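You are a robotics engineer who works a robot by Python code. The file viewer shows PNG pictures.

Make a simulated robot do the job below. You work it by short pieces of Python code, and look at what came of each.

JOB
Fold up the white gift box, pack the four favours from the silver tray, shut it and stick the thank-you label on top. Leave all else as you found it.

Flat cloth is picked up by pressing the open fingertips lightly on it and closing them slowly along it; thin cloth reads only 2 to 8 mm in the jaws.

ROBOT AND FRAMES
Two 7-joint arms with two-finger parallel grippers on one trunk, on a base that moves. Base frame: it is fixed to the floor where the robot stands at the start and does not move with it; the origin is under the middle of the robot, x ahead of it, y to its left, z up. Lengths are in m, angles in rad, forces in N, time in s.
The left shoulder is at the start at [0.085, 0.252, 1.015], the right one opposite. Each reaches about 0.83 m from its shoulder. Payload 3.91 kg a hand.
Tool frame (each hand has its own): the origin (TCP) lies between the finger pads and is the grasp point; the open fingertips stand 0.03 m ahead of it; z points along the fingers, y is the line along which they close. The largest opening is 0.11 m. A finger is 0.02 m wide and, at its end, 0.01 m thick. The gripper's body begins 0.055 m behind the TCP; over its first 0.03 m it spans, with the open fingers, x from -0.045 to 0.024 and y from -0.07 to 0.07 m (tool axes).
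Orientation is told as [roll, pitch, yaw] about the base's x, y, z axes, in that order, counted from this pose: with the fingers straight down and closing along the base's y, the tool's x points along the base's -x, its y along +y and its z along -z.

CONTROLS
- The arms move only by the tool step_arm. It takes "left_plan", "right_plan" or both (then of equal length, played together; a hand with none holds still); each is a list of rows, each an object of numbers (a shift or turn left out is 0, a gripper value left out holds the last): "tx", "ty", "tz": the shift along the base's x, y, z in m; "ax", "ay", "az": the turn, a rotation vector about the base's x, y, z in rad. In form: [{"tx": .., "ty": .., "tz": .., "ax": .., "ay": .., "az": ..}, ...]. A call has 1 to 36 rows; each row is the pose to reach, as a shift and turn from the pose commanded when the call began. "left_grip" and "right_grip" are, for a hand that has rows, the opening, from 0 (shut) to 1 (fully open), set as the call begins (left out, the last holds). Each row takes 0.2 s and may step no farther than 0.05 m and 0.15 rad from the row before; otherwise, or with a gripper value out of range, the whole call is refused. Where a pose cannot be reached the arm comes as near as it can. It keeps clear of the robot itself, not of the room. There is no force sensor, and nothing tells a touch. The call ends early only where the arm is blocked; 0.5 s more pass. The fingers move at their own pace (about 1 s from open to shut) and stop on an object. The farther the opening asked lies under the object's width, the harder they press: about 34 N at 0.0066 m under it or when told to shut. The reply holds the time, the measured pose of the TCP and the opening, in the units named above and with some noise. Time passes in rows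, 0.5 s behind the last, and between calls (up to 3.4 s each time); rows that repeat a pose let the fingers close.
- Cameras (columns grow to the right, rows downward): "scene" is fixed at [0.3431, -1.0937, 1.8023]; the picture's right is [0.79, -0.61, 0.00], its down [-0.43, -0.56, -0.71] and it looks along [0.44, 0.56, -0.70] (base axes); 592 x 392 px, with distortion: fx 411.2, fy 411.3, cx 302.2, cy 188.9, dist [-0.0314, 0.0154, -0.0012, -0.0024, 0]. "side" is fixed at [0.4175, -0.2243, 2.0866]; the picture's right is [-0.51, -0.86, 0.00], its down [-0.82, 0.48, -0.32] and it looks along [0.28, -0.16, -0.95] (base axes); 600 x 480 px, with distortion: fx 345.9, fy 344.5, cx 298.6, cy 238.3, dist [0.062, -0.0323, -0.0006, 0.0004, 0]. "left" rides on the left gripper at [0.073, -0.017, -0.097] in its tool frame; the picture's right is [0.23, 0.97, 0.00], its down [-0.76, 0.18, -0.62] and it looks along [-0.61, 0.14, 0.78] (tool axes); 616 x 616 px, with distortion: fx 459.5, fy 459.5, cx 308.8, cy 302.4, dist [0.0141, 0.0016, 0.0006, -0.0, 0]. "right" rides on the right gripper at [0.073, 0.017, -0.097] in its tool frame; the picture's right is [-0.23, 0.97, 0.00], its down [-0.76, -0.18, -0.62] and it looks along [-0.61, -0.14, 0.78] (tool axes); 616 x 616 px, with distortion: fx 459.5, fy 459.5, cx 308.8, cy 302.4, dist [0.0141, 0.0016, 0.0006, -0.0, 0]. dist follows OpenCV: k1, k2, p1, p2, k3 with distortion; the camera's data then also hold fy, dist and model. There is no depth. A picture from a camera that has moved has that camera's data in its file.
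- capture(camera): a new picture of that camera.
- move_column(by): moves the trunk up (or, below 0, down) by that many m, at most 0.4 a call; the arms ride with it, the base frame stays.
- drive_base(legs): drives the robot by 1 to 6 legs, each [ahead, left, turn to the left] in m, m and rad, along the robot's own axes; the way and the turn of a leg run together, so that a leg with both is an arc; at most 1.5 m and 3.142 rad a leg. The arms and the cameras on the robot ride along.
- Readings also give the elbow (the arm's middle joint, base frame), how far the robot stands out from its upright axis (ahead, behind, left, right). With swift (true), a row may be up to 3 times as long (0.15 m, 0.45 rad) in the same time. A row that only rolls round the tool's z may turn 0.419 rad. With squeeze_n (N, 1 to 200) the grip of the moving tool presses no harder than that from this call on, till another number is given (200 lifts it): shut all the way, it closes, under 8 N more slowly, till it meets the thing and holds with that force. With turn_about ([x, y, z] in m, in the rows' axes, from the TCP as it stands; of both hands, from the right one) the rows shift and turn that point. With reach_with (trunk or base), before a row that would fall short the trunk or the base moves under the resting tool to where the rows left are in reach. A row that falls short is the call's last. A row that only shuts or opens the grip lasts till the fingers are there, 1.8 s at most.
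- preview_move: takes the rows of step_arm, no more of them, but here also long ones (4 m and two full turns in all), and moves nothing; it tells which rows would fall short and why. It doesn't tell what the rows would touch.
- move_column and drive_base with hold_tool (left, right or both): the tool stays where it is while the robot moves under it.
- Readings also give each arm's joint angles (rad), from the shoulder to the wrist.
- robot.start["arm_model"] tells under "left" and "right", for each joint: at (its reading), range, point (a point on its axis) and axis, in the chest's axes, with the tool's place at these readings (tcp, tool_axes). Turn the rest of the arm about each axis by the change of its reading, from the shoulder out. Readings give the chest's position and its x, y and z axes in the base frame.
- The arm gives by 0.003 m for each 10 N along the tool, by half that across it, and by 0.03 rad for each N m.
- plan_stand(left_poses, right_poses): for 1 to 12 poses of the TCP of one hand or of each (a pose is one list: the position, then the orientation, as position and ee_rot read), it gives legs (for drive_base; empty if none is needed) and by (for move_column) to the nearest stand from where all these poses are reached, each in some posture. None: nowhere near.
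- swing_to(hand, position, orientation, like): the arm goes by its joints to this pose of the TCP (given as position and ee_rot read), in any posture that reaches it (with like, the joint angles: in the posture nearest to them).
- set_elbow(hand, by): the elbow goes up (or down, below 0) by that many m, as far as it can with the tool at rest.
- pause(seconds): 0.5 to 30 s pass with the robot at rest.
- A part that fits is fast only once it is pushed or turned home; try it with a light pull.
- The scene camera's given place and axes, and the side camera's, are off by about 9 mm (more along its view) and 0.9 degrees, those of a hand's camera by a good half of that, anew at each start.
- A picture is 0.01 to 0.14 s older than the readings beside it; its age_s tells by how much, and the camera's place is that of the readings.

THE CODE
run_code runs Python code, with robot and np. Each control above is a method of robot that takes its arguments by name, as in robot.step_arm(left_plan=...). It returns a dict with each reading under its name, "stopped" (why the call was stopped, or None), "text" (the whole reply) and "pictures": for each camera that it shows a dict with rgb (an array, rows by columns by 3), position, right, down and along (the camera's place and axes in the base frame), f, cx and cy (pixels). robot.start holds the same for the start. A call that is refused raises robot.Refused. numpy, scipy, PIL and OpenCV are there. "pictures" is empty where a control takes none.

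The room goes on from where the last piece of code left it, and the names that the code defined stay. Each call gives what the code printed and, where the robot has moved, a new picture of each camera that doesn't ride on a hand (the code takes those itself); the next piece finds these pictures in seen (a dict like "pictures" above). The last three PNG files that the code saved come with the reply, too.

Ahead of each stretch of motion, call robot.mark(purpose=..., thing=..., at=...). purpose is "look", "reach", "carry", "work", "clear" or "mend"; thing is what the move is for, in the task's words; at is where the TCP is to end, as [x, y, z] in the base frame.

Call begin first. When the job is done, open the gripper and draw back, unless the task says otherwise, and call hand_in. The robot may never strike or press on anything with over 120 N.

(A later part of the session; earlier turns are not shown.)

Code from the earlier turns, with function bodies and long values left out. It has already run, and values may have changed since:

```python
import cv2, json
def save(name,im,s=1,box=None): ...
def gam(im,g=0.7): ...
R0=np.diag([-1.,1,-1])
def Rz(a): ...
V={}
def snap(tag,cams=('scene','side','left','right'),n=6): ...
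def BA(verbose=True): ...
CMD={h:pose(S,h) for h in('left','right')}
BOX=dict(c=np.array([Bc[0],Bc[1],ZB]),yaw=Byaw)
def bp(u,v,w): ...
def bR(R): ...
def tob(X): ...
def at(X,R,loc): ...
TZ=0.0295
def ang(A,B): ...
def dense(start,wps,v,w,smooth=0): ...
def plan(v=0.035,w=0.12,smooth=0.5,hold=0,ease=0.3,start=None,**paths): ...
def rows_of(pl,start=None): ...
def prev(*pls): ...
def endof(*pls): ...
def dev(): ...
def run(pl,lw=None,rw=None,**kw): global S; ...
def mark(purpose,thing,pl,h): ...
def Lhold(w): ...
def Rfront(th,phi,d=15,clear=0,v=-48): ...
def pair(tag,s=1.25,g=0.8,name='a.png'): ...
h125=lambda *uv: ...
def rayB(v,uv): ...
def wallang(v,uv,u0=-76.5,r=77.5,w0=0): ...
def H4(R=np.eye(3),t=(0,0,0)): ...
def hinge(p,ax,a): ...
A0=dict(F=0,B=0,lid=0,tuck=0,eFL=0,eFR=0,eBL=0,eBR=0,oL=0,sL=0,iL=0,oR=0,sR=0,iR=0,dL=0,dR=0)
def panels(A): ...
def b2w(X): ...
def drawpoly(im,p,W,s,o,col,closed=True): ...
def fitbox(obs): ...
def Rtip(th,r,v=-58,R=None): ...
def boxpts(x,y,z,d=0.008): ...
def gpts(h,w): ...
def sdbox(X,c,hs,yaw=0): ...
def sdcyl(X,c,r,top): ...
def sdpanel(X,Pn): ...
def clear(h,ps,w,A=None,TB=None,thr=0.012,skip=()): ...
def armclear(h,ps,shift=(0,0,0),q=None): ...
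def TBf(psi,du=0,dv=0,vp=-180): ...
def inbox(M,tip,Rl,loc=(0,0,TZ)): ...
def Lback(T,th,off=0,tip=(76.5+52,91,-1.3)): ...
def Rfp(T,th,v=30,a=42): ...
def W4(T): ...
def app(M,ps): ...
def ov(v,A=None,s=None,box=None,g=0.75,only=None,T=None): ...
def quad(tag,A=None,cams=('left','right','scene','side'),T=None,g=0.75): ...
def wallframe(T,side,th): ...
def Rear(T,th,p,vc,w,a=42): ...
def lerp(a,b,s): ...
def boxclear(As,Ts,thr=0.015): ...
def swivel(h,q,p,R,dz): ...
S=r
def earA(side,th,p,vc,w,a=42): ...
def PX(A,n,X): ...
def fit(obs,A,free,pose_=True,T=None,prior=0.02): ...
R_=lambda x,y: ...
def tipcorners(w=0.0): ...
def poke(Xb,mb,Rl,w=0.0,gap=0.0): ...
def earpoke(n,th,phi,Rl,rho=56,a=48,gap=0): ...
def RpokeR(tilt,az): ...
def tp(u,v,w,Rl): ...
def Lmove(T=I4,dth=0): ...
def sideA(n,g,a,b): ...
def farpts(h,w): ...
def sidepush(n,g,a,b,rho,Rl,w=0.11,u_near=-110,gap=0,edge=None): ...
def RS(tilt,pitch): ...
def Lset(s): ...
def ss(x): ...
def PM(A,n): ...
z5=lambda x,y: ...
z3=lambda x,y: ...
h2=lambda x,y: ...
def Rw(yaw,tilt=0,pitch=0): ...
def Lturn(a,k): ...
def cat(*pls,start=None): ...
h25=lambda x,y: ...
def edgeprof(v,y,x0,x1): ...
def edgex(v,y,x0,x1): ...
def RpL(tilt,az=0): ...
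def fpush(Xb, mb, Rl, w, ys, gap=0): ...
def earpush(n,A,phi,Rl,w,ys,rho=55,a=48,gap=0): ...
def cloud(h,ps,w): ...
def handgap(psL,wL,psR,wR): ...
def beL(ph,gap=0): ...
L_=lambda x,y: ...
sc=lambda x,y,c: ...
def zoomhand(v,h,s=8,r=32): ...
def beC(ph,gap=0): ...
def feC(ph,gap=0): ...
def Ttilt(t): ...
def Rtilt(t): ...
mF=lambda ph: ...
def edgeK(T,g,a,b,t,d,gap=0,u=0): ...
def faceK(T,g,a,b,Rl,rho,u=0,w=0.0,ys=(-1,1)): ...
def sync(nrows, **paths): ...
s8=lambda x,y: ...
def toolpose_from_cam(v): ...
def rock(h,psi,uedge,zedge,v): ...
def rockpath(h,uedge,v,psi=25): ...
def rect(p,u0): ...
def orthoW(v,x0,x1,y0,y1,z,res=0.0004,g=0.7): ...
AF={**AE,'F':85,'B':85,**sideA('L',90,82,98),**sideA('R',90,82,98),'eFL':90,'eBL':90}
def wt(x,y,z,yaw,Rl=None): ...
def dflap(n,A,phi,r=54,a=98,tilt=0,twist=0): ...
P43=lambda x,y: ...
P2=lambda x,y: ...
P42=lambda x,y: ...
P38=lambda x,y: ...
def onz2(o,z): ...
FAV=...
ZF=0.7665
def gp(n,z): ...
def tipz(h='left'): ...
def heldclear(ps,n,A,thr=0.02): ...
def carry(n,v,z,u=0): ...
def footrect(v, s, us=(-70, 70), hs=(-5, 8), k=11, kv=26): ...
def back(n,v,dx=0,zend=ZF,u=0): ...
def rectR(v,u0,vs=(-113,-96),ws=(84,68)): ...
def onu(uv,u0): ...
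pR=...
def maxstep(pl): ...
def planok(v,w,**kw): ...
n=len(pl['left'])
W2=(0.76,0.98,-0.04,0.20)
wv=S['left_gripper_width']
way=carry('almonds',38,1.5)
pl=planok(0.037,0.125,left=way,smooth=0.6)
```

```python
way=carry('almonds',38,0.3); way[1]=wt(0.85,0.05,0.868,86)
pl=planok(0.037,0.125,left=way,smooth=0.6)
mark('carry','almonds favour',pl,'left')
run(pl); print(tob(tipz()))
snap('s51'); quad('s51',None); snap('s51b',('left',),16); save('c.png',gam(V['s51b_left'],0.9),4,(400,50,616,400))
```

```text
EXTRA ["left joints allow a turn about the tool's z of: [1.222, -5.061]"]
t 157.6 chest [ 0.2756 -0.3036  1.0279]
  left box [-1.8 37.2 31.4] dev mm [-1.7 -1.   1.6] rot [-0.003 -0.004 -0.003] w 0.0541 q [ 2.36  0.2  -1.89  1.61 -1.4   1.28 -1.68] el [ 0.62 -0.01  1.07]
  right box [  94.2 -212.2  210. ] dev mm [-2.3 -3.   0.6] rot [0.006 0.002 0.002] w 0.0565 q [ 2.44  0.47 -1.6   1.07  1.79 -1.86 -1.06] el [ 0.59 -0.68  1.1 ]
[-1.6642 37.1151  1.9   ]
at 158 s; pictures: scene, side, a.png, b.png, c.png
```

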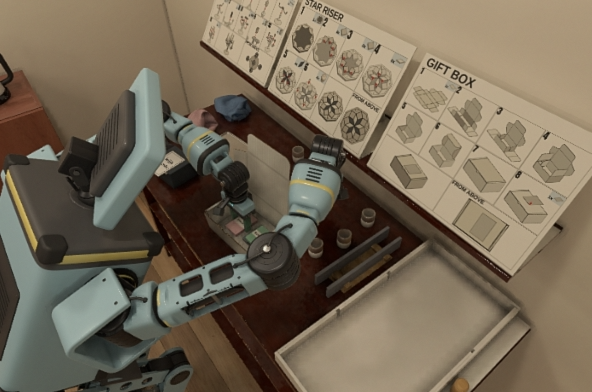

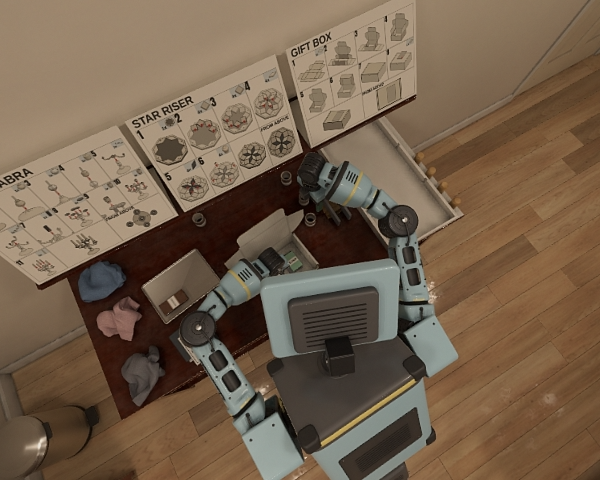

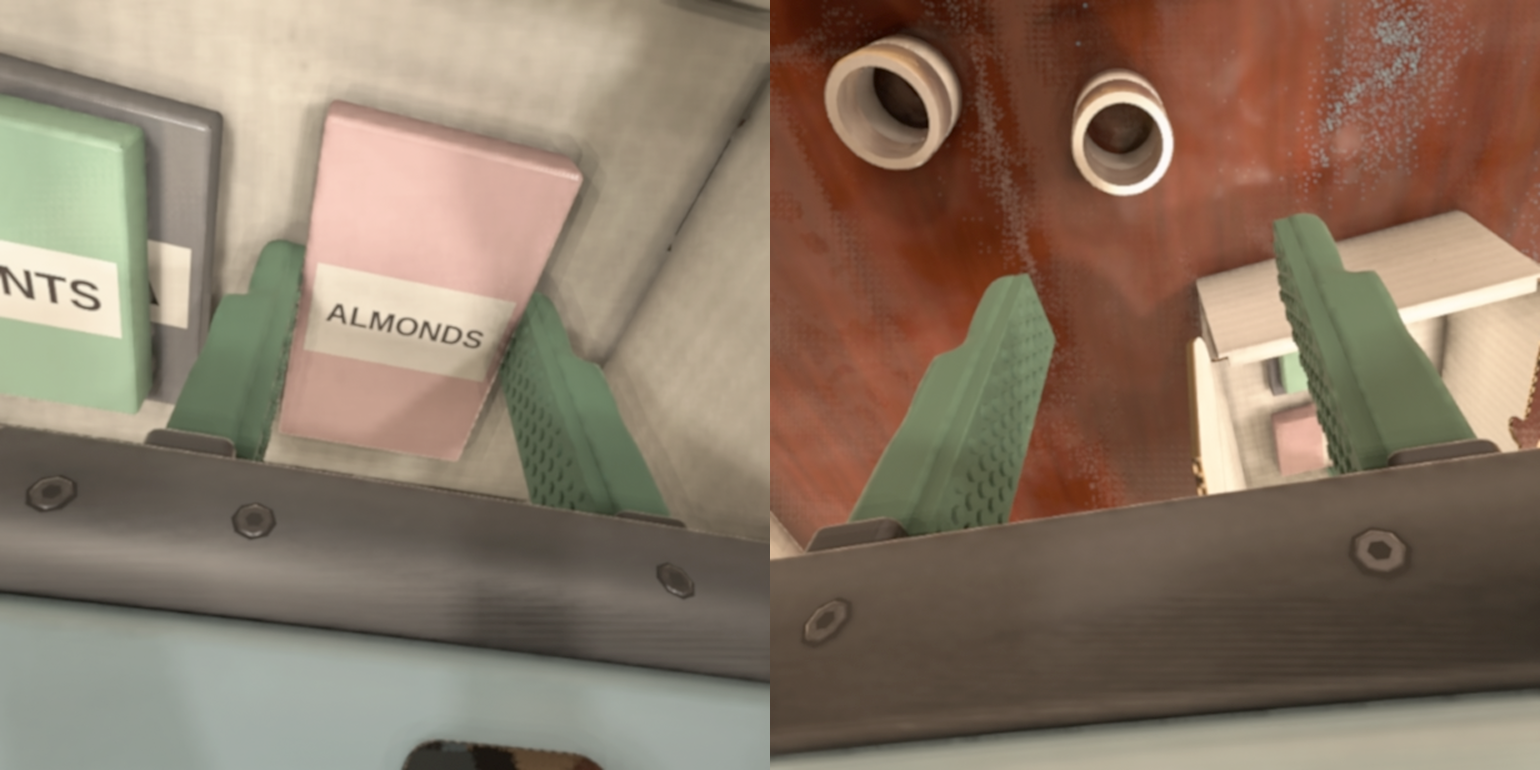

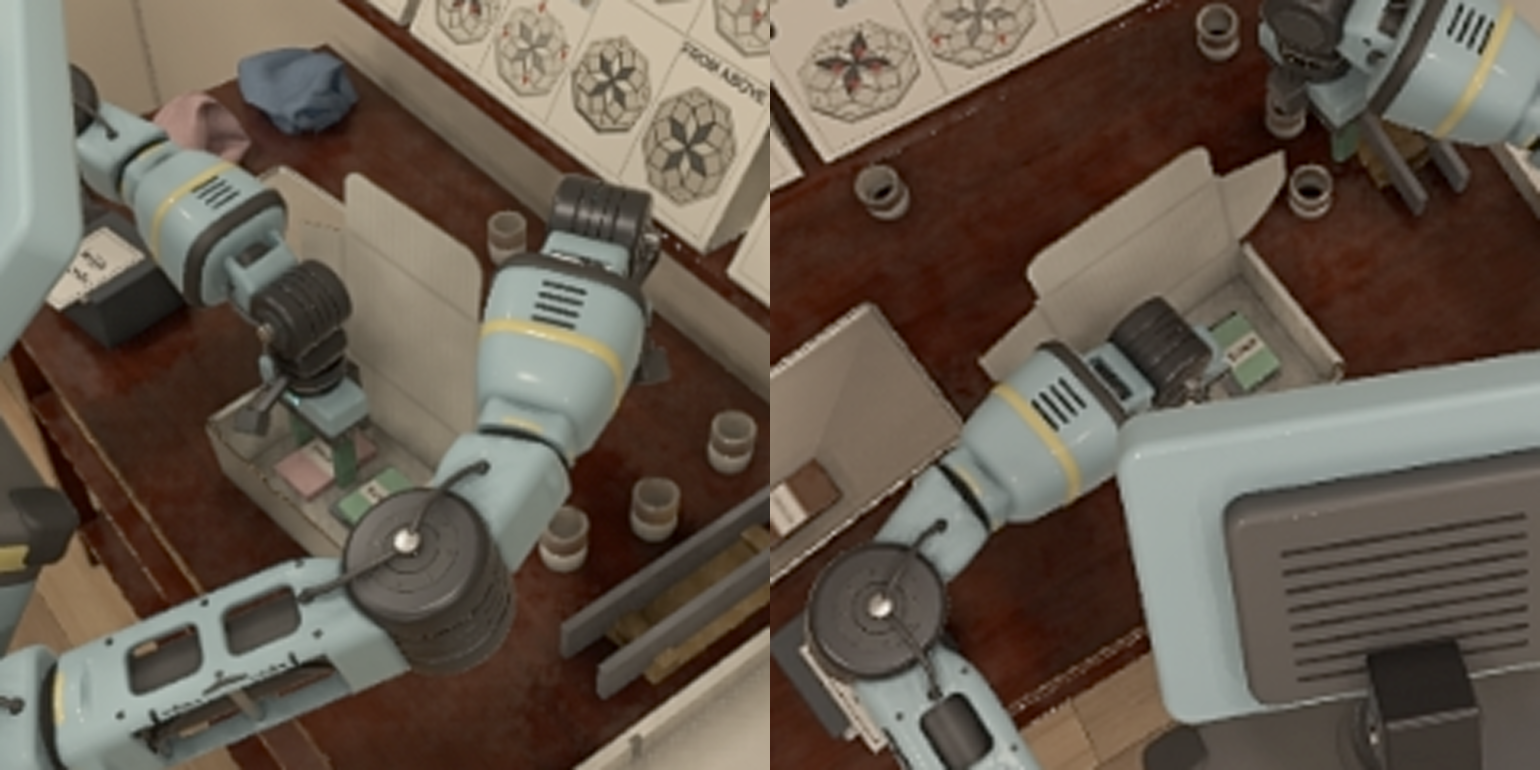

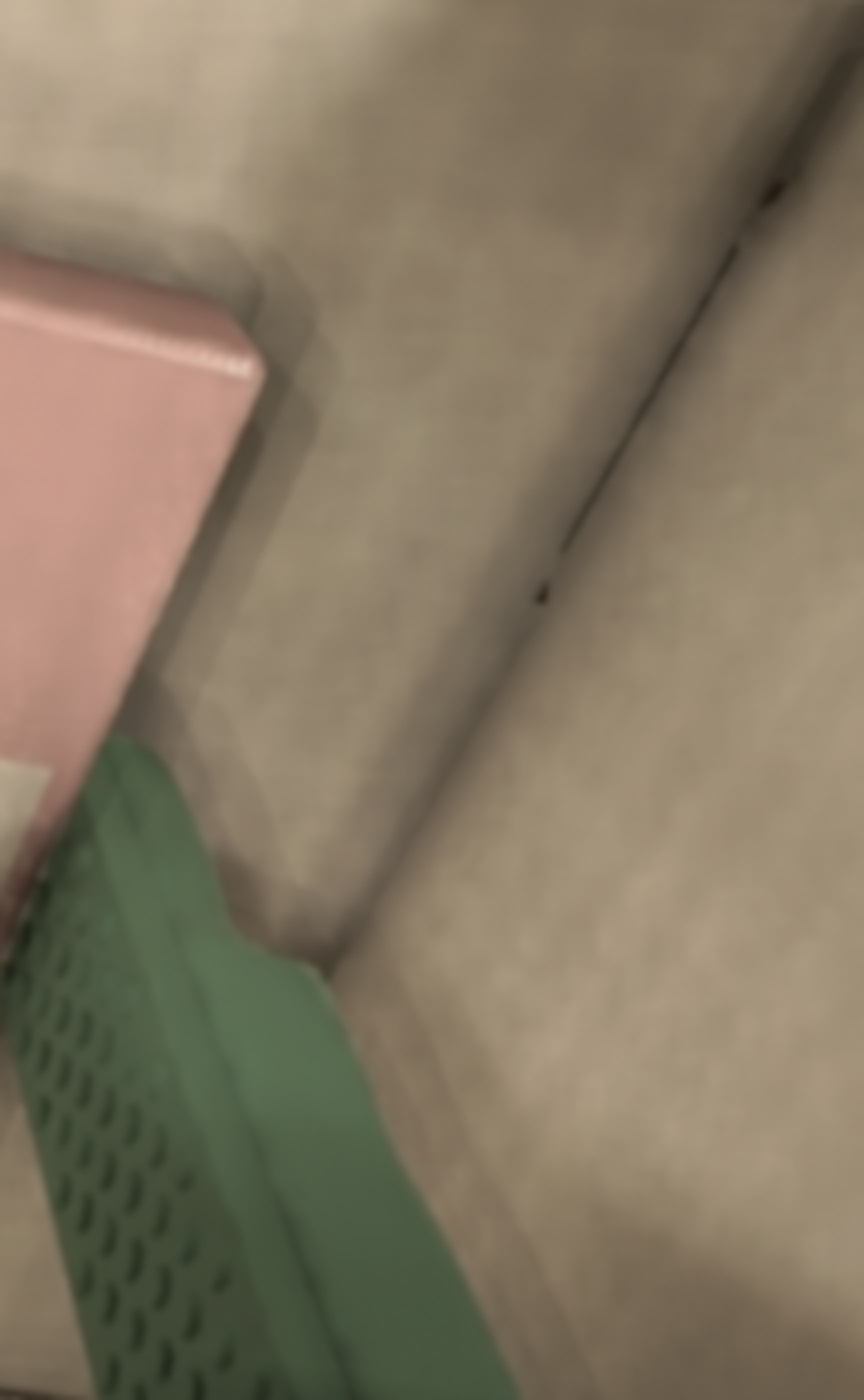

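```python
FAV['chocolate'][:2]=[0.8175,0.0818]
way=back('chocolate',38,0.0); way[1]=tp(-3,42,100,Rw(0)); way[4]=wt(0.785,0.03,0.868,86)
pl=cat({'left':[CMD['left']]},planok(0.038,0.13,left=way,smooth=0.6))
clear('left',pl['left'][2:-4],0.061,AF,thr=0.02)
mark('reach','chocolate favour',pl,'left')
run(pl,lw=0.061); print(tipz()); snap('s52',('left',),3)
save('a.png',ov('s52_left'))
```

```text
left close: f+-sL 12@0, f+-iL 13@0, f--fav 15@18, f+-eFL 15@0, f+-eBL 15@0, f+-fav 15@18, f+-oL 17@0
EXTRA ["left joints allow a turn about the tool's z of: [1.92, -4.014]"]
t 163.3 chest [ 0.2754 -0.3036  1.0283]
  left box [142.6 401.4  32.2] dev mm [ 0.  -0.  -1.1] rot [-0.004 -0.003 -0.002] w 0.0616 q [ 2.42  0.83 -2.07  1.32 -1.32  1.3  -1.01] el [0.53 0.18 1.06]
  right box [  95.3 -212.2  209.3] dev mm [-1.2 -2.9 -0.1] rot [0.006 0.002 0.002] w 0.0565 q [ 2.44  0.47 -1.6   1.07  1.79 -1.86 -1.06] el [ 0.59 -0.68  1.1 ]
[0.8176 0.0817 0.7654]
at 163 s; pictures: scene, side, a.png
```

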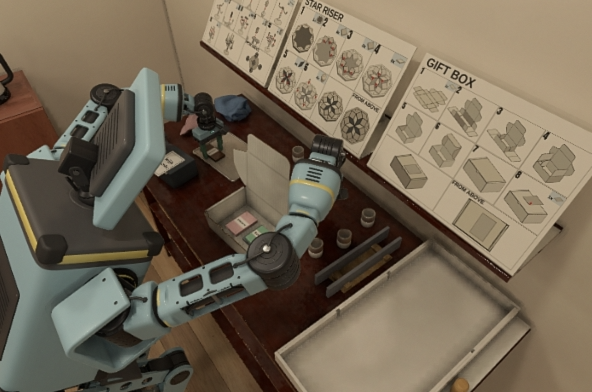

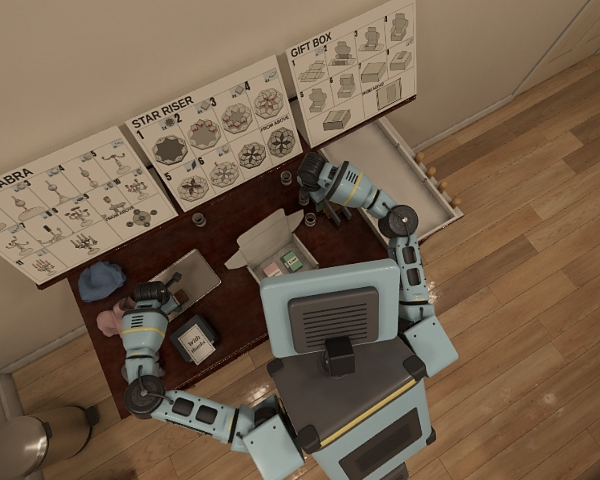

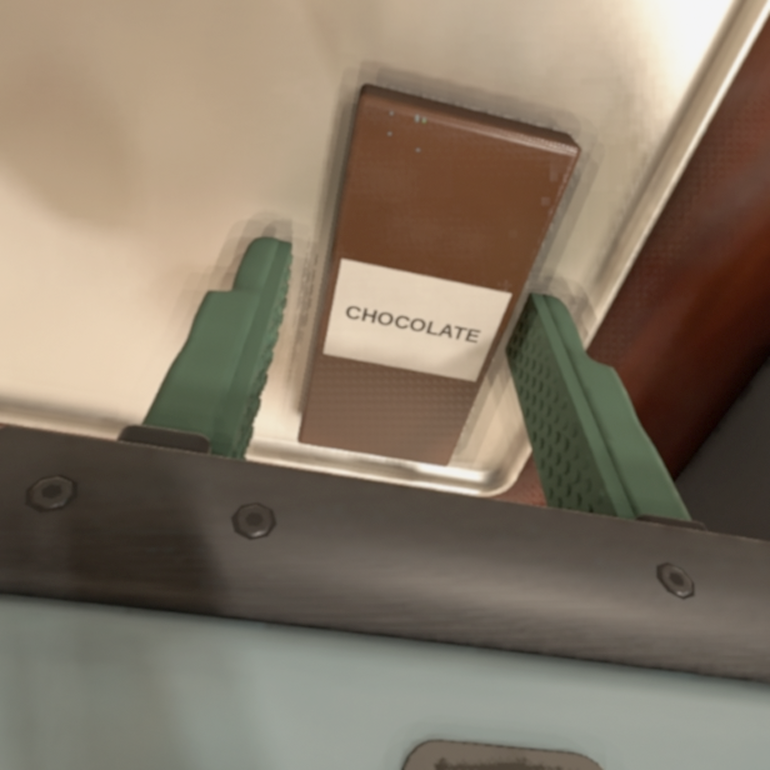

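```python
run({'left':[CMD['left']]},lw=0.0,squeeze_n=15)
wv=S['left_gripper_width']; print('width',wv)
assert 0.042<wv<0.050
way=carry('chocolate',37.5,11.3); way[0]=(*gp('chocolate',0.81),0.018); way[1]=wt(0.795,0.04,0.872,86)
pl=planok(0.037,0.125,left=way,smooth=0.6)
heldclear(pl['left'],'chocolate',AF); clear('left',pl['left'][3:-3],0.047,AF,thr=0.015)
mark('carry','chocolate favour',pl,'left')
run(pl); print(tob(tipz()))
snap('s53'); quad('s53',AF)
```

```text
EXTRA ["left joints allow a turn about the tool's z of: [1.92, -4.014]"]
t 164.5 chest [ 0.2757 -0.3035  1.0282]
  left box [142.5 401.9  33.6] dev mm [-0.1  0.5  0.3] rot [-0.004 -0.003 -0.002] w 0.0476 q [ 2.42  0.83 -2.07  1.32 -1.32  1.3  -1.01] el [0.53 0.18 1.06]
  right box [  96.6 -212.4  210.8] dev mm [ 0.1 -2.9  1.4] rot [0.006 0.002 0.002] w 0.0565 q [ 2.44  0.47 -1.6   1.07  1.79 -1.86 -1.06] el [ 0.59 -0.68  1.1 ]
width 0.0476
held close: {}
left close: 
EXTRA ["left joints allow a turn about the tool's z of: [1.222, -5.061]"]
t 169.6 chest [ 0.2762 -0.3031  1.0242]
  left box [-0.7 36.9 45.4] dev mm [-0.6 -0.7  4.6] rot [-0.004 -0.003  0.002] w 0.0476 q [ 2.39  0.2  -1.87  1.61 -1.37  1.31 -1.68] el [ 0.62 -0.01  1.07]
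  right box [  94.8 -212.2  210.9] dev mm [-1.7 -2.9  1.5] rot [0.004 0.001 0.003] w 0.0565 q [ 2.45  0.47 -1.59  1.06  1.79 -1.86 -1.06] el [ 0.59 -0.68  1.1 ]
[-0.5917 36.7991 15.9   ]
at 170 s; pictures: scene, side, a.png, b.png
```

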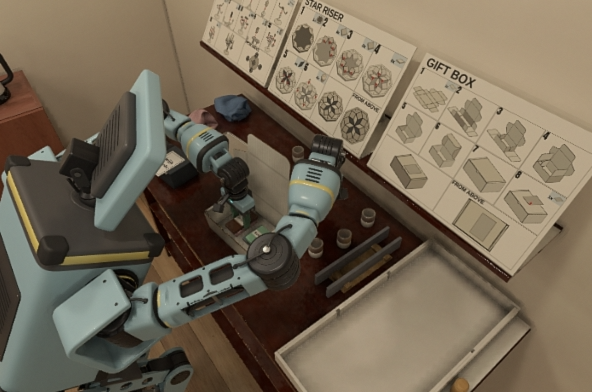

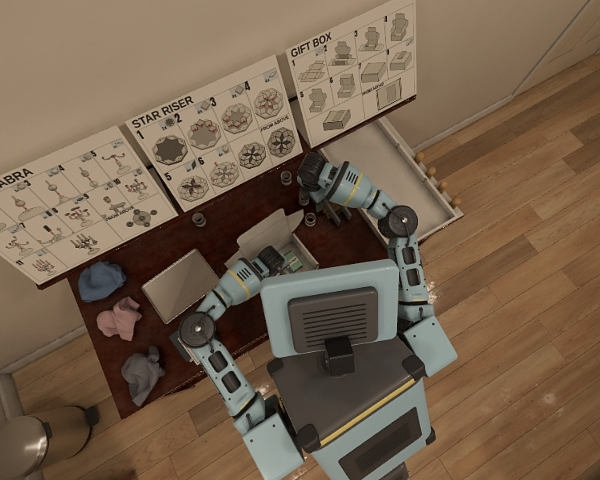

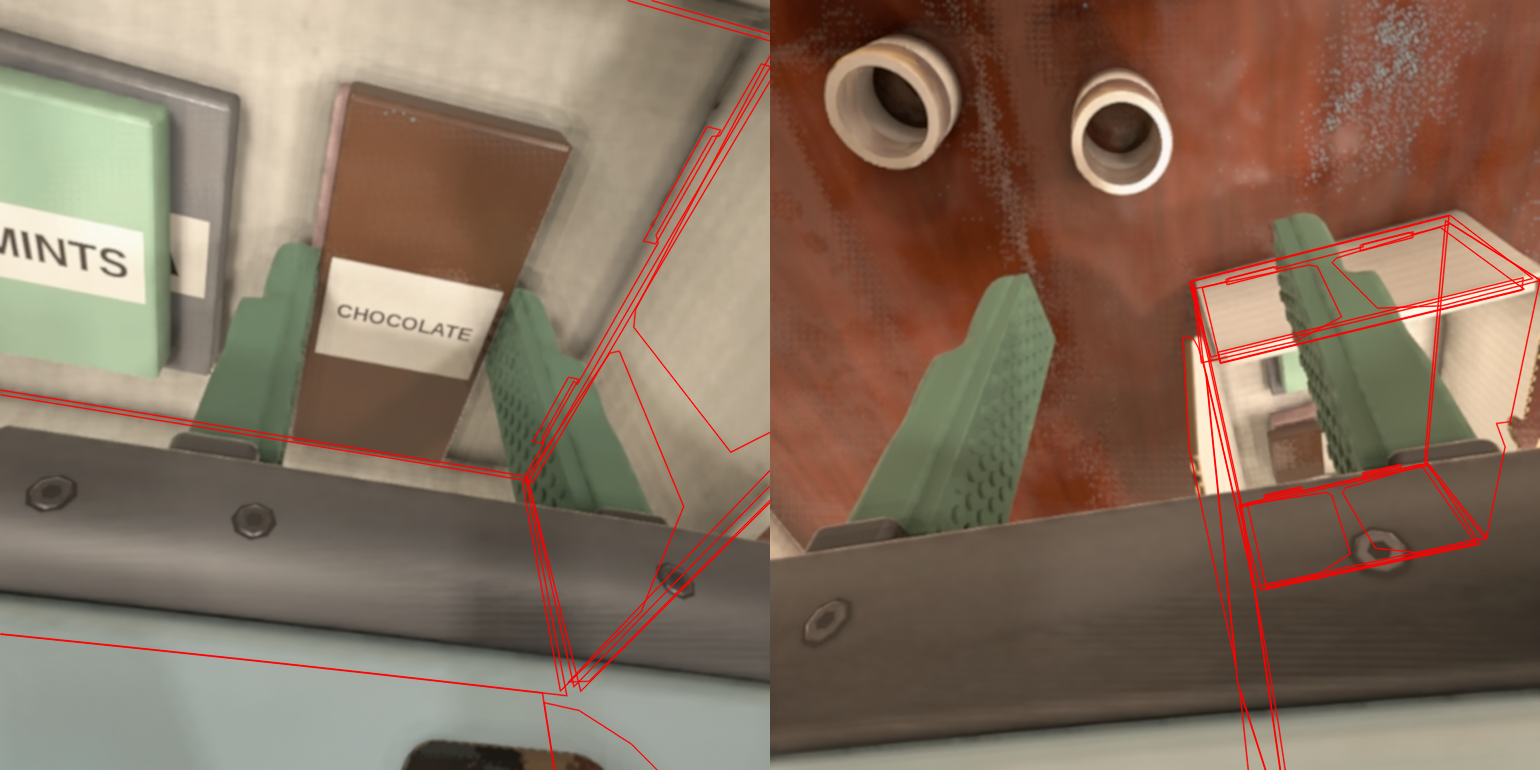

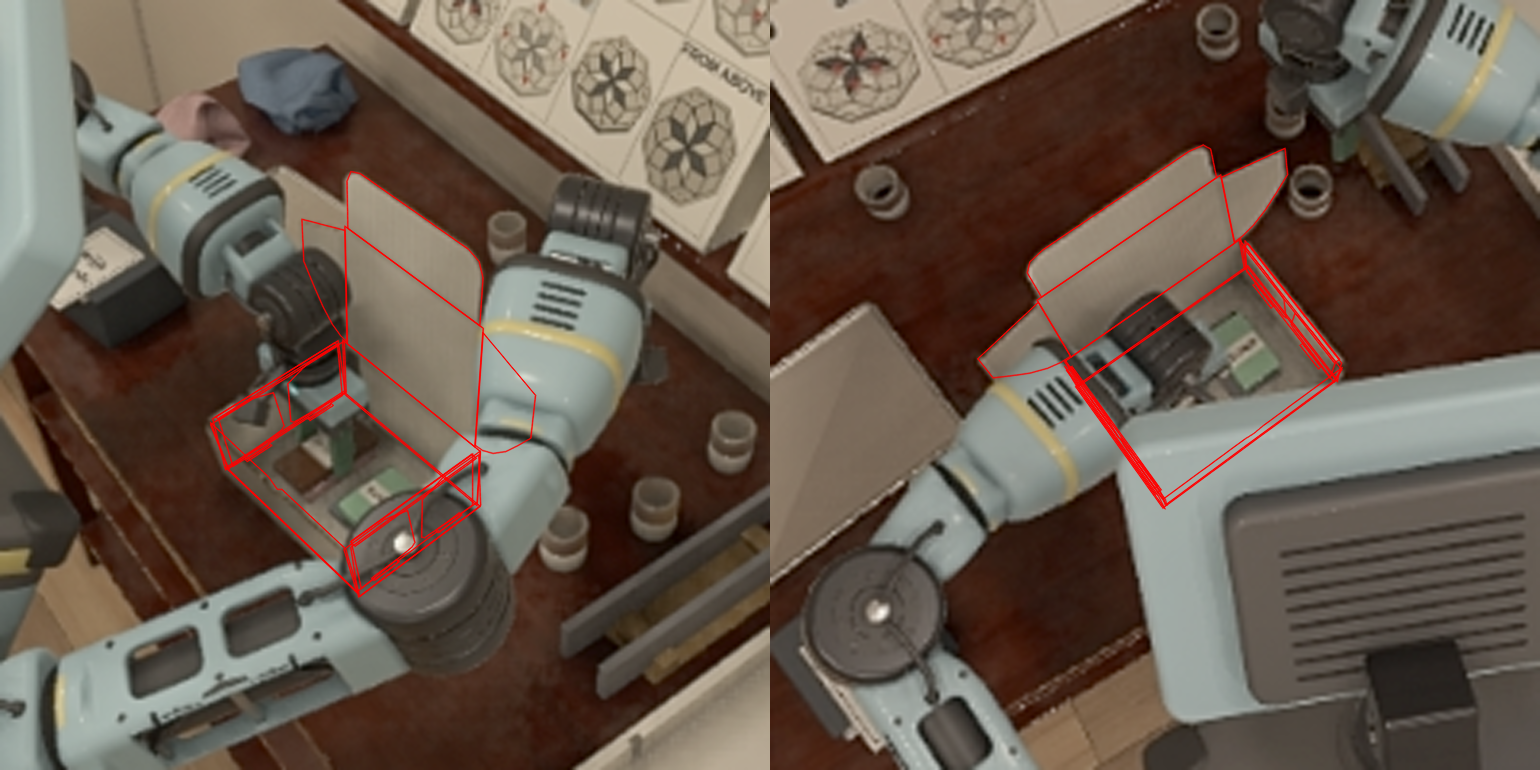

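```python
snap('s53b',('right','scene','side'),12)
im=gam(V['s53b_right'],0.9)
save('a.png',im,3.5,(310,140,616,420))
save('b.png',np.concatenate([cv2.resize(gam(V['s52_left' if 0 else 's49_side'],0.7)[195:290,215:330],None,fx=7,fy=7,interpolation=cv2.INTER_CUBIC),cv2.resize(gam(V['s49_scene'],0.7)[125:220,195:310],None,fx=7,fy=7,interpolation=cv2.INTER_CUBIC)],1))
```

```text
at 170 s; pictures: a.png, b.png
```

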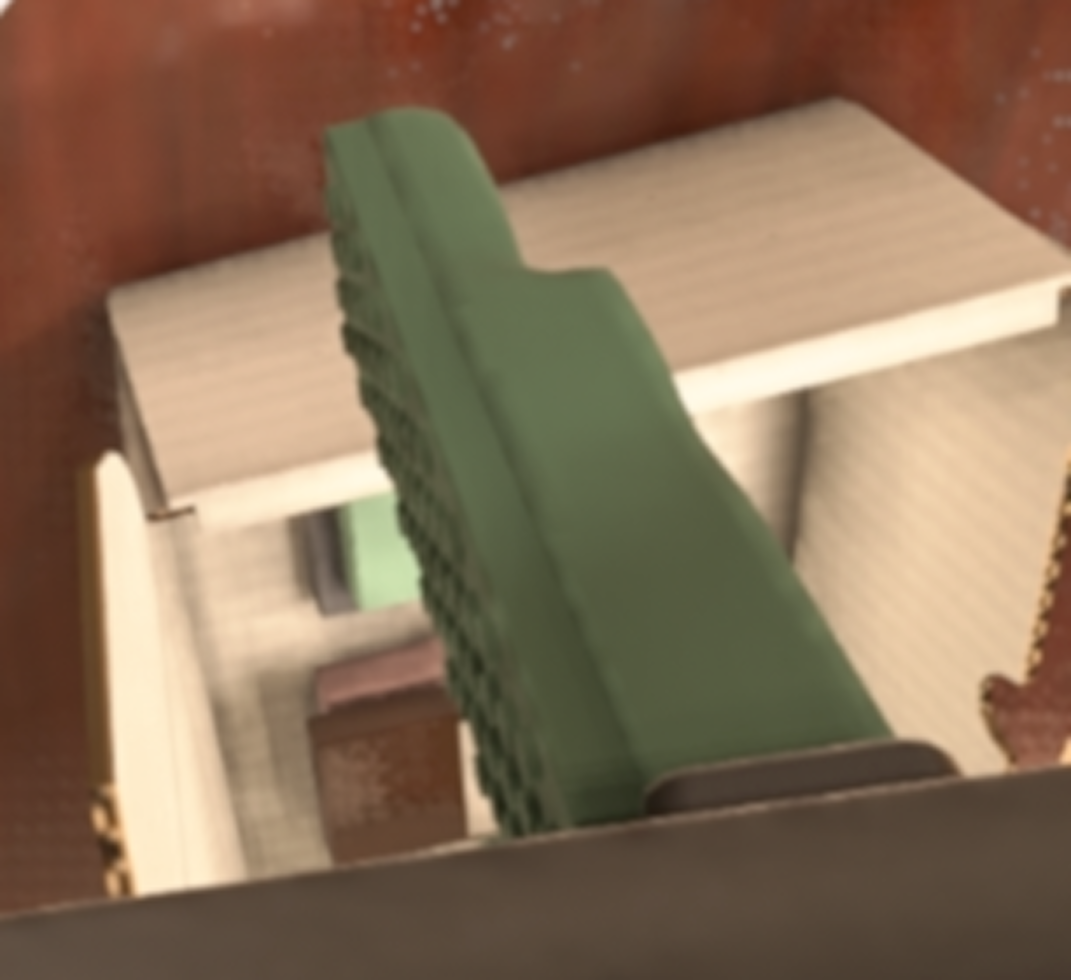

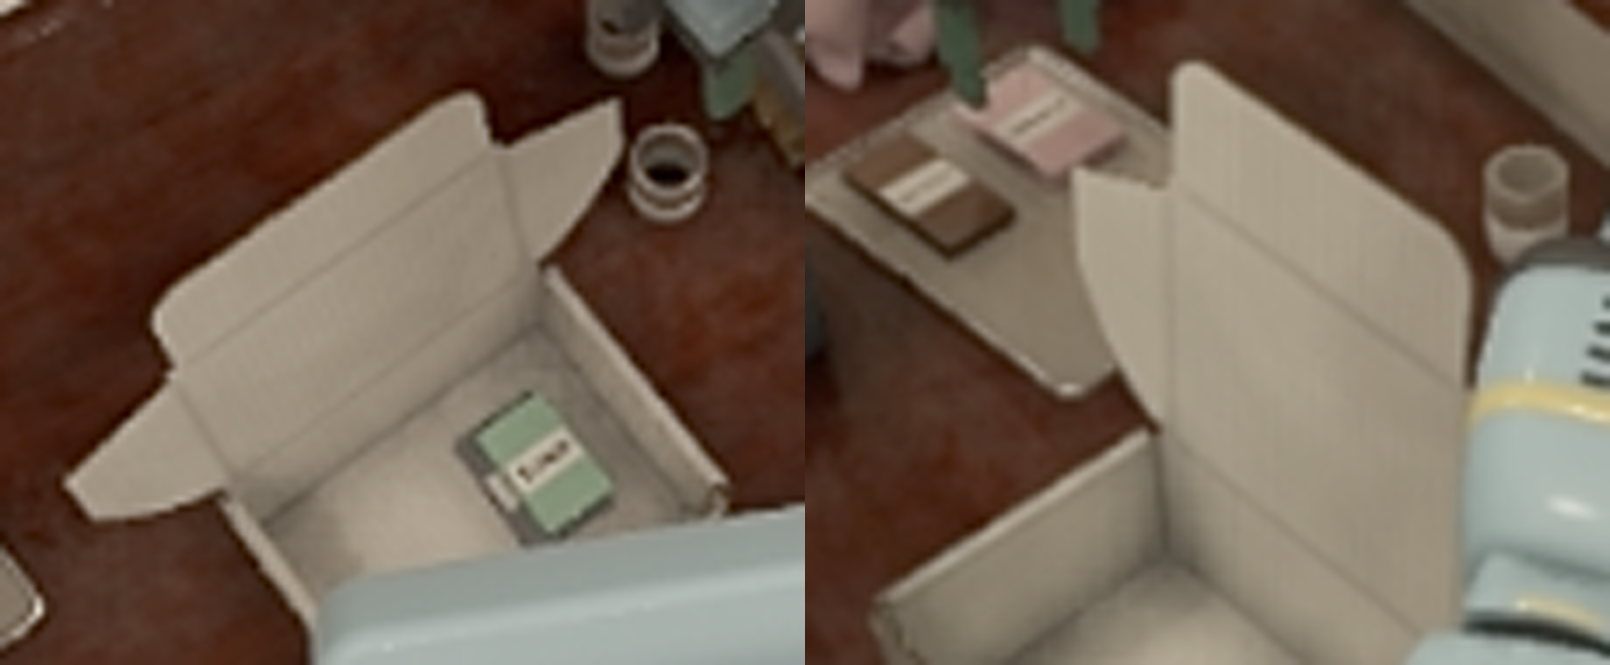

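```python
r35=lambda x,y: np.array([310+(x+.5)/3.5-.5,140+(y+.5)/3.5-.5]); sd7=lambda x,y: np.array([215+(x+.5)/7-.5,195+(y+.5)/7-.5]); sc7=lambda x,y: np.array([195+(x-805+.5)/7-.5,125+(y+.5)/7-.5])
v='s53b_right'; l4=lambda x,y: np.array([400+(x+.5)/4-.5,50+(y+.5)/4-.5])
obs=[(v,r35(108,293),'oR',(78,-108.5,-2.3)),(v,r35(845,95),'oR',(-78,-108.5,-2.3)),(v,r35(1058,322),'iR',(-74,-193,-2.3)),(v,r35(196,530),'iR',(74,-193,-2.3)),
(v,r35(1030,680),'F',(-154,-10.5,-1.15)),(v,r35(102,790),'dR',(273,-167,-1.15)),(v,r35(88,470),'dR',(220,-167,-2.3),(273,-167,-2.3)),
('s51b_left',l4(543,596),'base',(-25.5,100.2,0)),('s51b_left',l4(775,192),'base',(-55.5,100.2,0)),
('s47b_right',R_(1397,93),'oR',(-78,-108.5,-2.3)),('s47b_right',R_(948,203),'oR',(78,-108.5,-2.3)),
('s48_left',L_(187,118),'base',(-25.5,-100.2,0)),('s48_left',L_(187,297),'base',(25.5,-100.2,0)),
('s49_side',sd7(618,97),'dR',(273,-167,0)),('s49_side',sd7(62,483),'dL',(273,167,0)),('s49_scene',sc7(1073,167),'dL',(273,167,0))]
B0=dict(BOX)
AG=fit(obs,AF,['F','B','lid'],prior=0.1); print(BOX)
save('a.png',np.concatenate([ov('s53b_right',AG),ov('s53_left',AG)],1)); save('b.png',np.concatenate([ov('s49_scene',AG),ov('s49_side',AG)],1))
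```

```text
pose d [-3.2  0.1  0.3] {'F': 81.8, 'B': 87.8, 'eFR': 90, 'eBR': 90, 'oR': 90, 'sR': 82, 'iR': 98, 'lid': -5.8, 'eBL': 90, 'eFL': 90, 'oL': 90, 'sL': 82, 'iL': 98} res [-2.2 -0.8 -2.7  0.7 -3.8  0.5 -0.6  0.6 -0.3 -0.7 -0.7 -2.1 -0.6  2.1 -0.2  2.1  0.8  1.3 -0.1  3.1 -0.7 -1.2 -2.1 -1.8 -1.6  1.   0.2  0.9  0.1
 -0.4 -0.2]
{'c': array([ 0.7153, -0.3328,  0.7627]), 'yaw': np.float64(6.425624559758575)}
at 170 s; pictures: a.png, b.png
```

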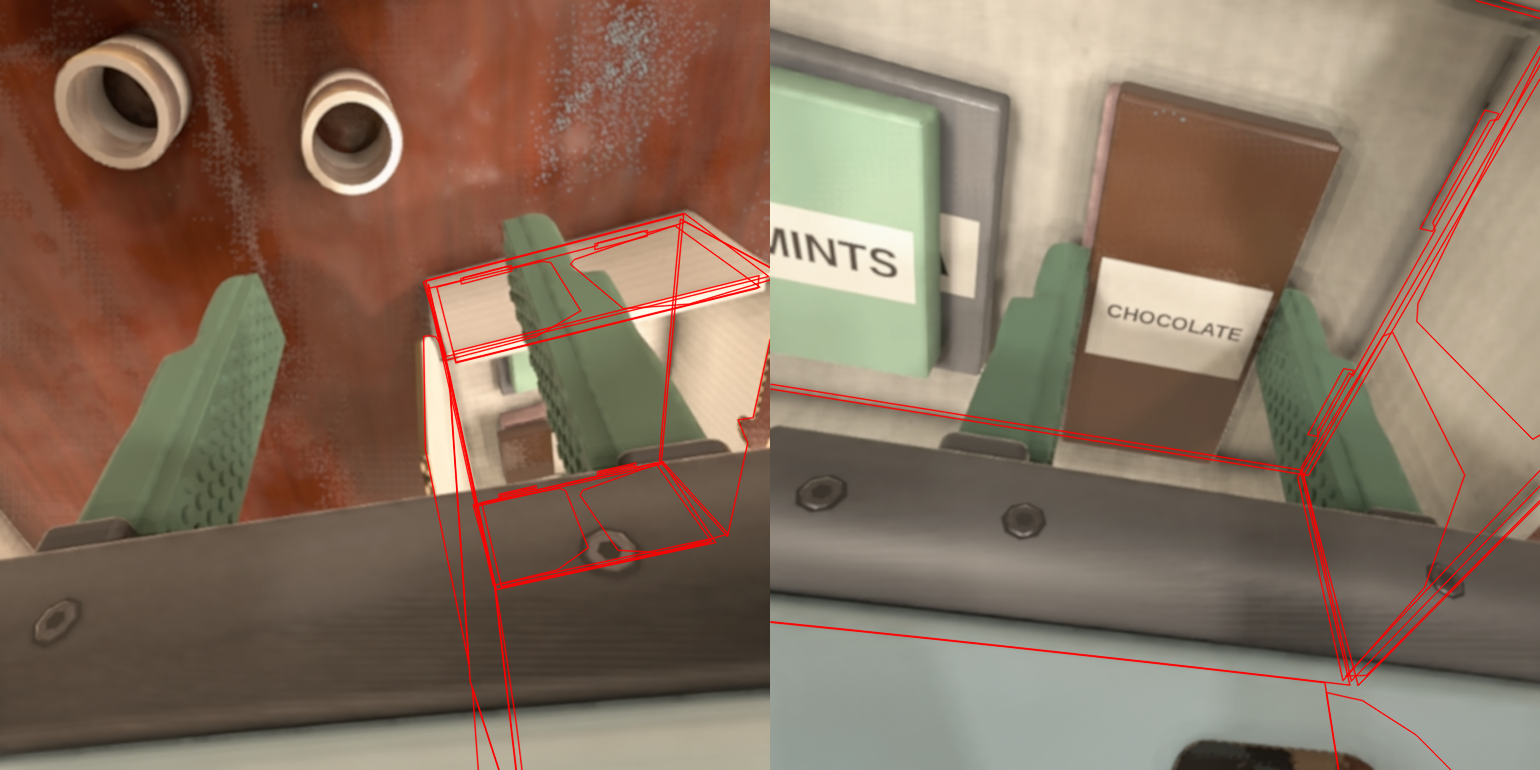

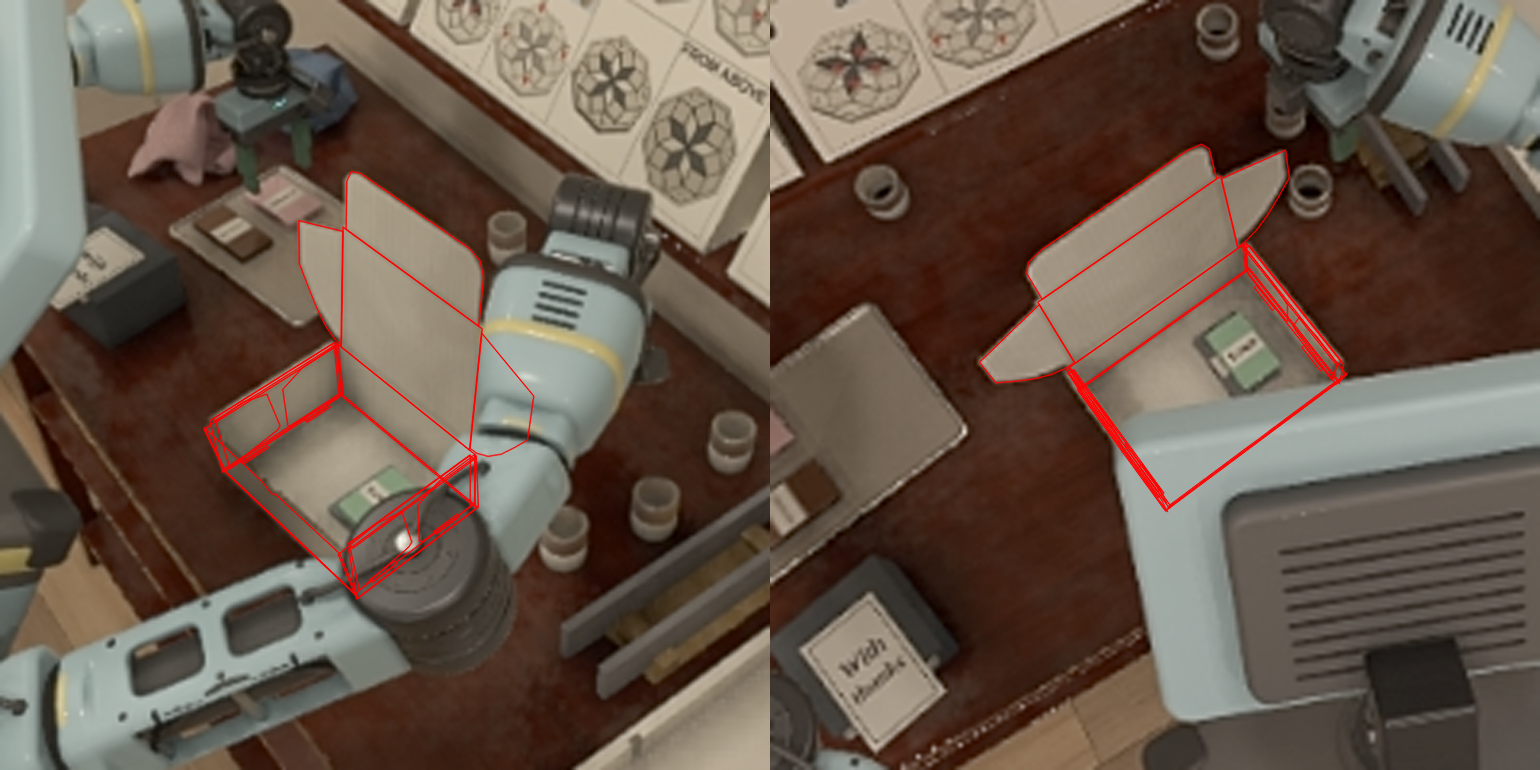

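```python
AG=fit(obs,{**AF,'F':84.5,'lid':-1},['B'],prior=0.1); print(BOX)
AG.update(F=84.5)
def dpose(n,B,lid,phi,r=54,a=98): return dflap(n,{**AG,'B':B,'lid':lid},phi,r,a)
B0_=AG['B']
def shiftp(ps,d): return (ps[0]+ps[1]@np.array(d),ps[1])
gL=dpose('L',B0_,-1,8); gR=dpose('R',B0_,-1,8)
preL=shiftp(gL,(-0.056,0,-0.004)); preL=(preL[0]+Rz(BOX['yaw'])@[0.010,0,0],preL[1])
wayL=[(*tp(0,37,48,Rw(0)),0.018),tp(-5,50,112,Rw(4)),tp(0,130,150,Rw(42)),tp(35,212,172,Rw(84,0,-3)),preL,(*gL,0.014)]
plL=cat({'left':[CMD['left']]},planok(0.036,0.125,left=wayL,smooth=0.5)); n=len(plL['left'])
pR=plan(right=[gR],v=0.013)['right']
pl11={'left':plL['left'],'right':[CMD['right']]*(n-len(pR))+pR}
clear('left',pl11['left'][2:],0.058,AG,thr=0.025); clear('right',pl11['right'][-6:],0.056,AG,thr=0.025)
seq=[(B0_,-1,30),(B0_,0,55),(B0_,2,78),(B0_+0.5,7,93),(86,15,95),(87.5,25,95),(89,35,95),(89,42,95)]
st11=endof(pl11)
pl12=plan(left=[dpose('L',*c) for c in seq],right=[dpose('R',*c) for c in seq],start=st11,v=0.016,w=0.10,smooth=0.4)
As=[{**AG,'B':c[0],'lid':c[1],'dL':c[2],'dR':c[2]} for c in seq]
clear('left',[dpose('L',*c) for c in seq],0.003,As,thr=0.025,skip=('dL',)); clear('right',[dpose('R',*c) for c in seq],0.003,As,thr=0.025,skip=('dR',))
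handgap(pl12['left'],0.003,pl12['right'],0.003)
armclear('left',pl11['left']+pl12['left']); armclear('right',pl11['right'][-6:]+pl12['right']); prev(pl11,pl12)
```

```text
pose d [-0.4 -0.1  0.1] {'F': 84.5, 'B': 85.0, 'eFR': 90, 'eBR': 90, 'oR': 90, 'sR': 82, 'iR': 98, 'lid': -1, 'eBL': 90, 'eFL': 90, 'oL': 90, 'sL': 82, 'iL': 98} res [-1.9 -0.9 -2.3  0.4 -3.4  0.3 -0.3  0.5 -3.9  0.4 -0.2 -2.1 -1.8  2.2 -0.7  2.3  0.1  1.7 -0.4  3.4 -0.8 -1.4 -2.4 -1.9 -1.9  1.2  0.3  1.1  0.4
 -0.8 -0.1]
{'c': array([ 0.7149, -0.333 ,  0.7627]), 'yaw': np.float64(6.485717600068451)}
left close: cam-tuck 4@22, f+-sL 15@0, f+-iL 16@0, f+-eBL 20@1, f+-eFL 20@1, f+-oL 20@0, f--dL 21@22
right close: body-tuck 13@5, f--dR 20@5
left close: cam-tuck 7@0, body-tuck 22@6
right close: body-tuck 4@6
hand gap 42 ('body', 'body', 23)
left arm: {} maxerr 0.0002
    0 [ 2.38  0.2  -1.88  1.61 -1.38  1.3  -1.69] el [ 0.62 -0.01  1.07] wr [ 0.71 -0.3   0.99]
    9 [ 2.62  0.39 -1.81  1.73 -1.18  1.45 -1.28] el [0.58 0.05 1.14] wr [ 0.7  -0.23  1.12]
    19 [ 2.7   0.47 -1.97  1.36 -1.01  1.6  -0.54] el [0.57 0.08 1.16] wr [ 0.8  -0.12  1.16]
    28 [ 2.72  0.36 -1.99  1.36 -0.95  1.55 -0.18] el [0.57 0.04 1.17] wr [ 0.79 -0.18  1.16]
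    38 [ 2.9   0.26 -2.15  1.55 -0.83  1.32  0.97] el [0.55 0.01 1.22] wr [ 0.74 -0.23  1.16]
    48 [ 2.93  0.19 -2.1   2.28 -1.86  1.22  2.31] el [ 0.54 -0.01  1.23] wr [ 0.53 -0.26  1.04]
right arm: {} maxerr 0.0002
    0 [ 2.45  0.46 -1.59  1.07  1.79 -1.86 -1.02] el [ 0.59 -0.67  1.09] wr [ 0.85 -0.52  1.16]
    5 [ 2.45  0.4  -1.59  1.14  1.82 -1.83 -0.78] el [ 0.6  -0.66  1.1 ] wr [ 0.84 -0.47  1.16]
    11 [ 2.47  0.44 -1.61  1.27  1.87 -1.81 -0.25] el [ 0.59 -0.67  1.1 ] wr [ 0.82 -0.46  1.16]
    17 [ 2.52  0.46 -1.65  1.43  1.91 -1.73  0.52] el [ 0.59 -0.68  1.11] wr [ 0.78 -0.44  1.16]
    23 [ 2.6   0.61 -1.71  1.93  1.67 -1.45  1.29] el [ 0.56 -0.72  1.13] wr [ 0.67 -0.43  1.13]
    29 [ 2.57  0.7  -1.84  2.41  1.02 -1.38  1.78] el [ 0.55 -0.75  1.11] wr [ 0.56 -0.44  1.04]
rows [25, 24] -> left hand would fall short: row 30, 31, 32, 33, 34, 35, 36 (row 30: joint 7 at its end (1 is at the shoulder); short by 0.004 m and 1.798 rad; another posture of the arm reaches the last pose; with reach_with the robot looks for a place from which the rows are in reach)
at 170 s; pictures: scene, side
```

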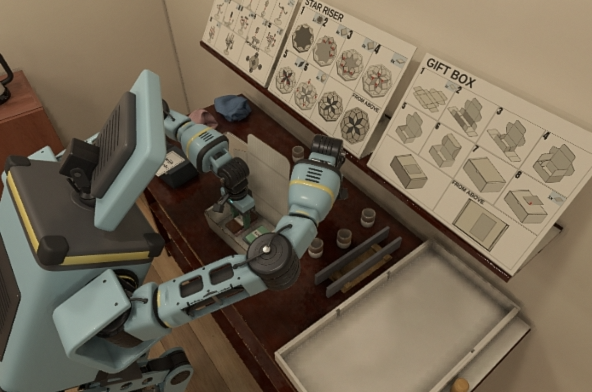

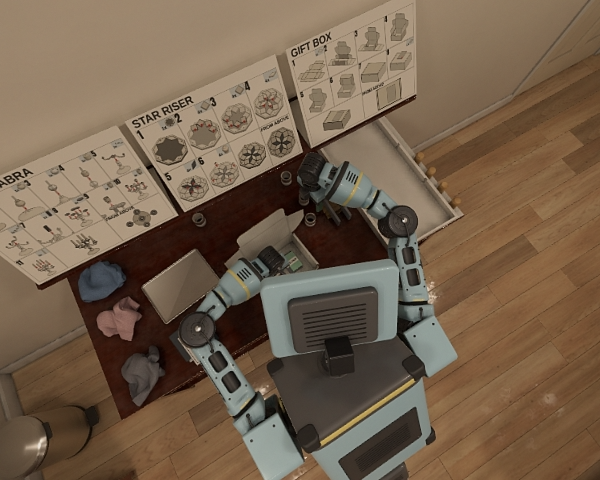

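```python
import inspect
print(TZ,R0,A0)
print({k:v.round(1).tolist() for k,v in panels(AG).items() if k in('lid','tuck','dL','dR','F','B','base')}, list(panels(AG).keys()))
snap('c0'); quad('c0',AG)
```

```text
0.0295 [[-1.  0.  0.]
 [ 0.  1.  0.]
 [ 0.  0. -1.]] {'F': 0, 'B': 0, 'lid': 0, 'tuck': 0, 'eFL': 0, 'eFR': 0, 'eBL': 0, 'eBR': 0, 'oL': 0, 'sL': 0, 'iL': 0, 'oR': 0, 'sR': 0, 'iR': 0, 'dL': 0, 'dR': 0}
{'base': [[-76.5, -108.5, 0.0], [76.5, -108.5, 0.0], [76.5, 108.5, 0.0], [-76.5, 108.5, 0.0]], 'F': [[-75.4, -105.0, -1.0], [-82.8, -105.0, 76.1], [-82.8, -10.5, 76.1], [-81.8, 0.0, 66.1], [-82.8, 10.5, 76.1], [-82.8, 105.0, 76.1], [-75.4, 105.0, -1.0]], 'B': [[75.4, -105.0, -1.0], [82.2, -105.0, 76.7], [82.2, 105.0, 76.7], [75.4, 105.0, -1.0]], 'lid': [[82.2, -97.5, 76.7], [97.8, -97.5, 225.4], [97.8, 97.5, 225.4], [82.2, 97.5, 76.7]], 'tuck': [[97.8, -93.0, 225.4], [103.4, -93.0, 279.1], [104.9, -87.0, 293.0], [105.4, -73.0, 298.0], [105.4, 73.0, 298.0], [104.9, 87.0, 293.0], [103.4, 93.0, 279.1], [97.8, 93.0, 225.4]], 'dL': [[82.4, 97.5, 79.2], [82.5, 108.0, 80.2], [83.3, 122.0, 87.1], [84.8, 138.0, 102.0], [86.9, 153.0, 121.9], [89.0, 167.0, 141.8], [94.5, 167.0, 194.5], [97.3, 97.5, 220.4]], 'dR': [[82.4, -97.5, 79.2], [82.5, -108.0, 80.2], [83.3, -122.0, 87.1], [84.8, -138.0, 102.0], [86.9, -153.0, 121.9], [89.0, -167.0, 141.8], [94.5, -167.0, 194.5], [97.3, -97.5, 220.4]]} ['base', 'F', 'B', 'lid', 'tuck', 'eFL', 'eBL', 'oL', 'sL', 'iL', 'dL', 'slotL1', 'slotL-1', 'eFR', 'eBR', 'oR', 'sR', 'iR', 'dR', 'slotR1', 'slotR-1']
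at 170 s; pictures: a.png, b.png
```

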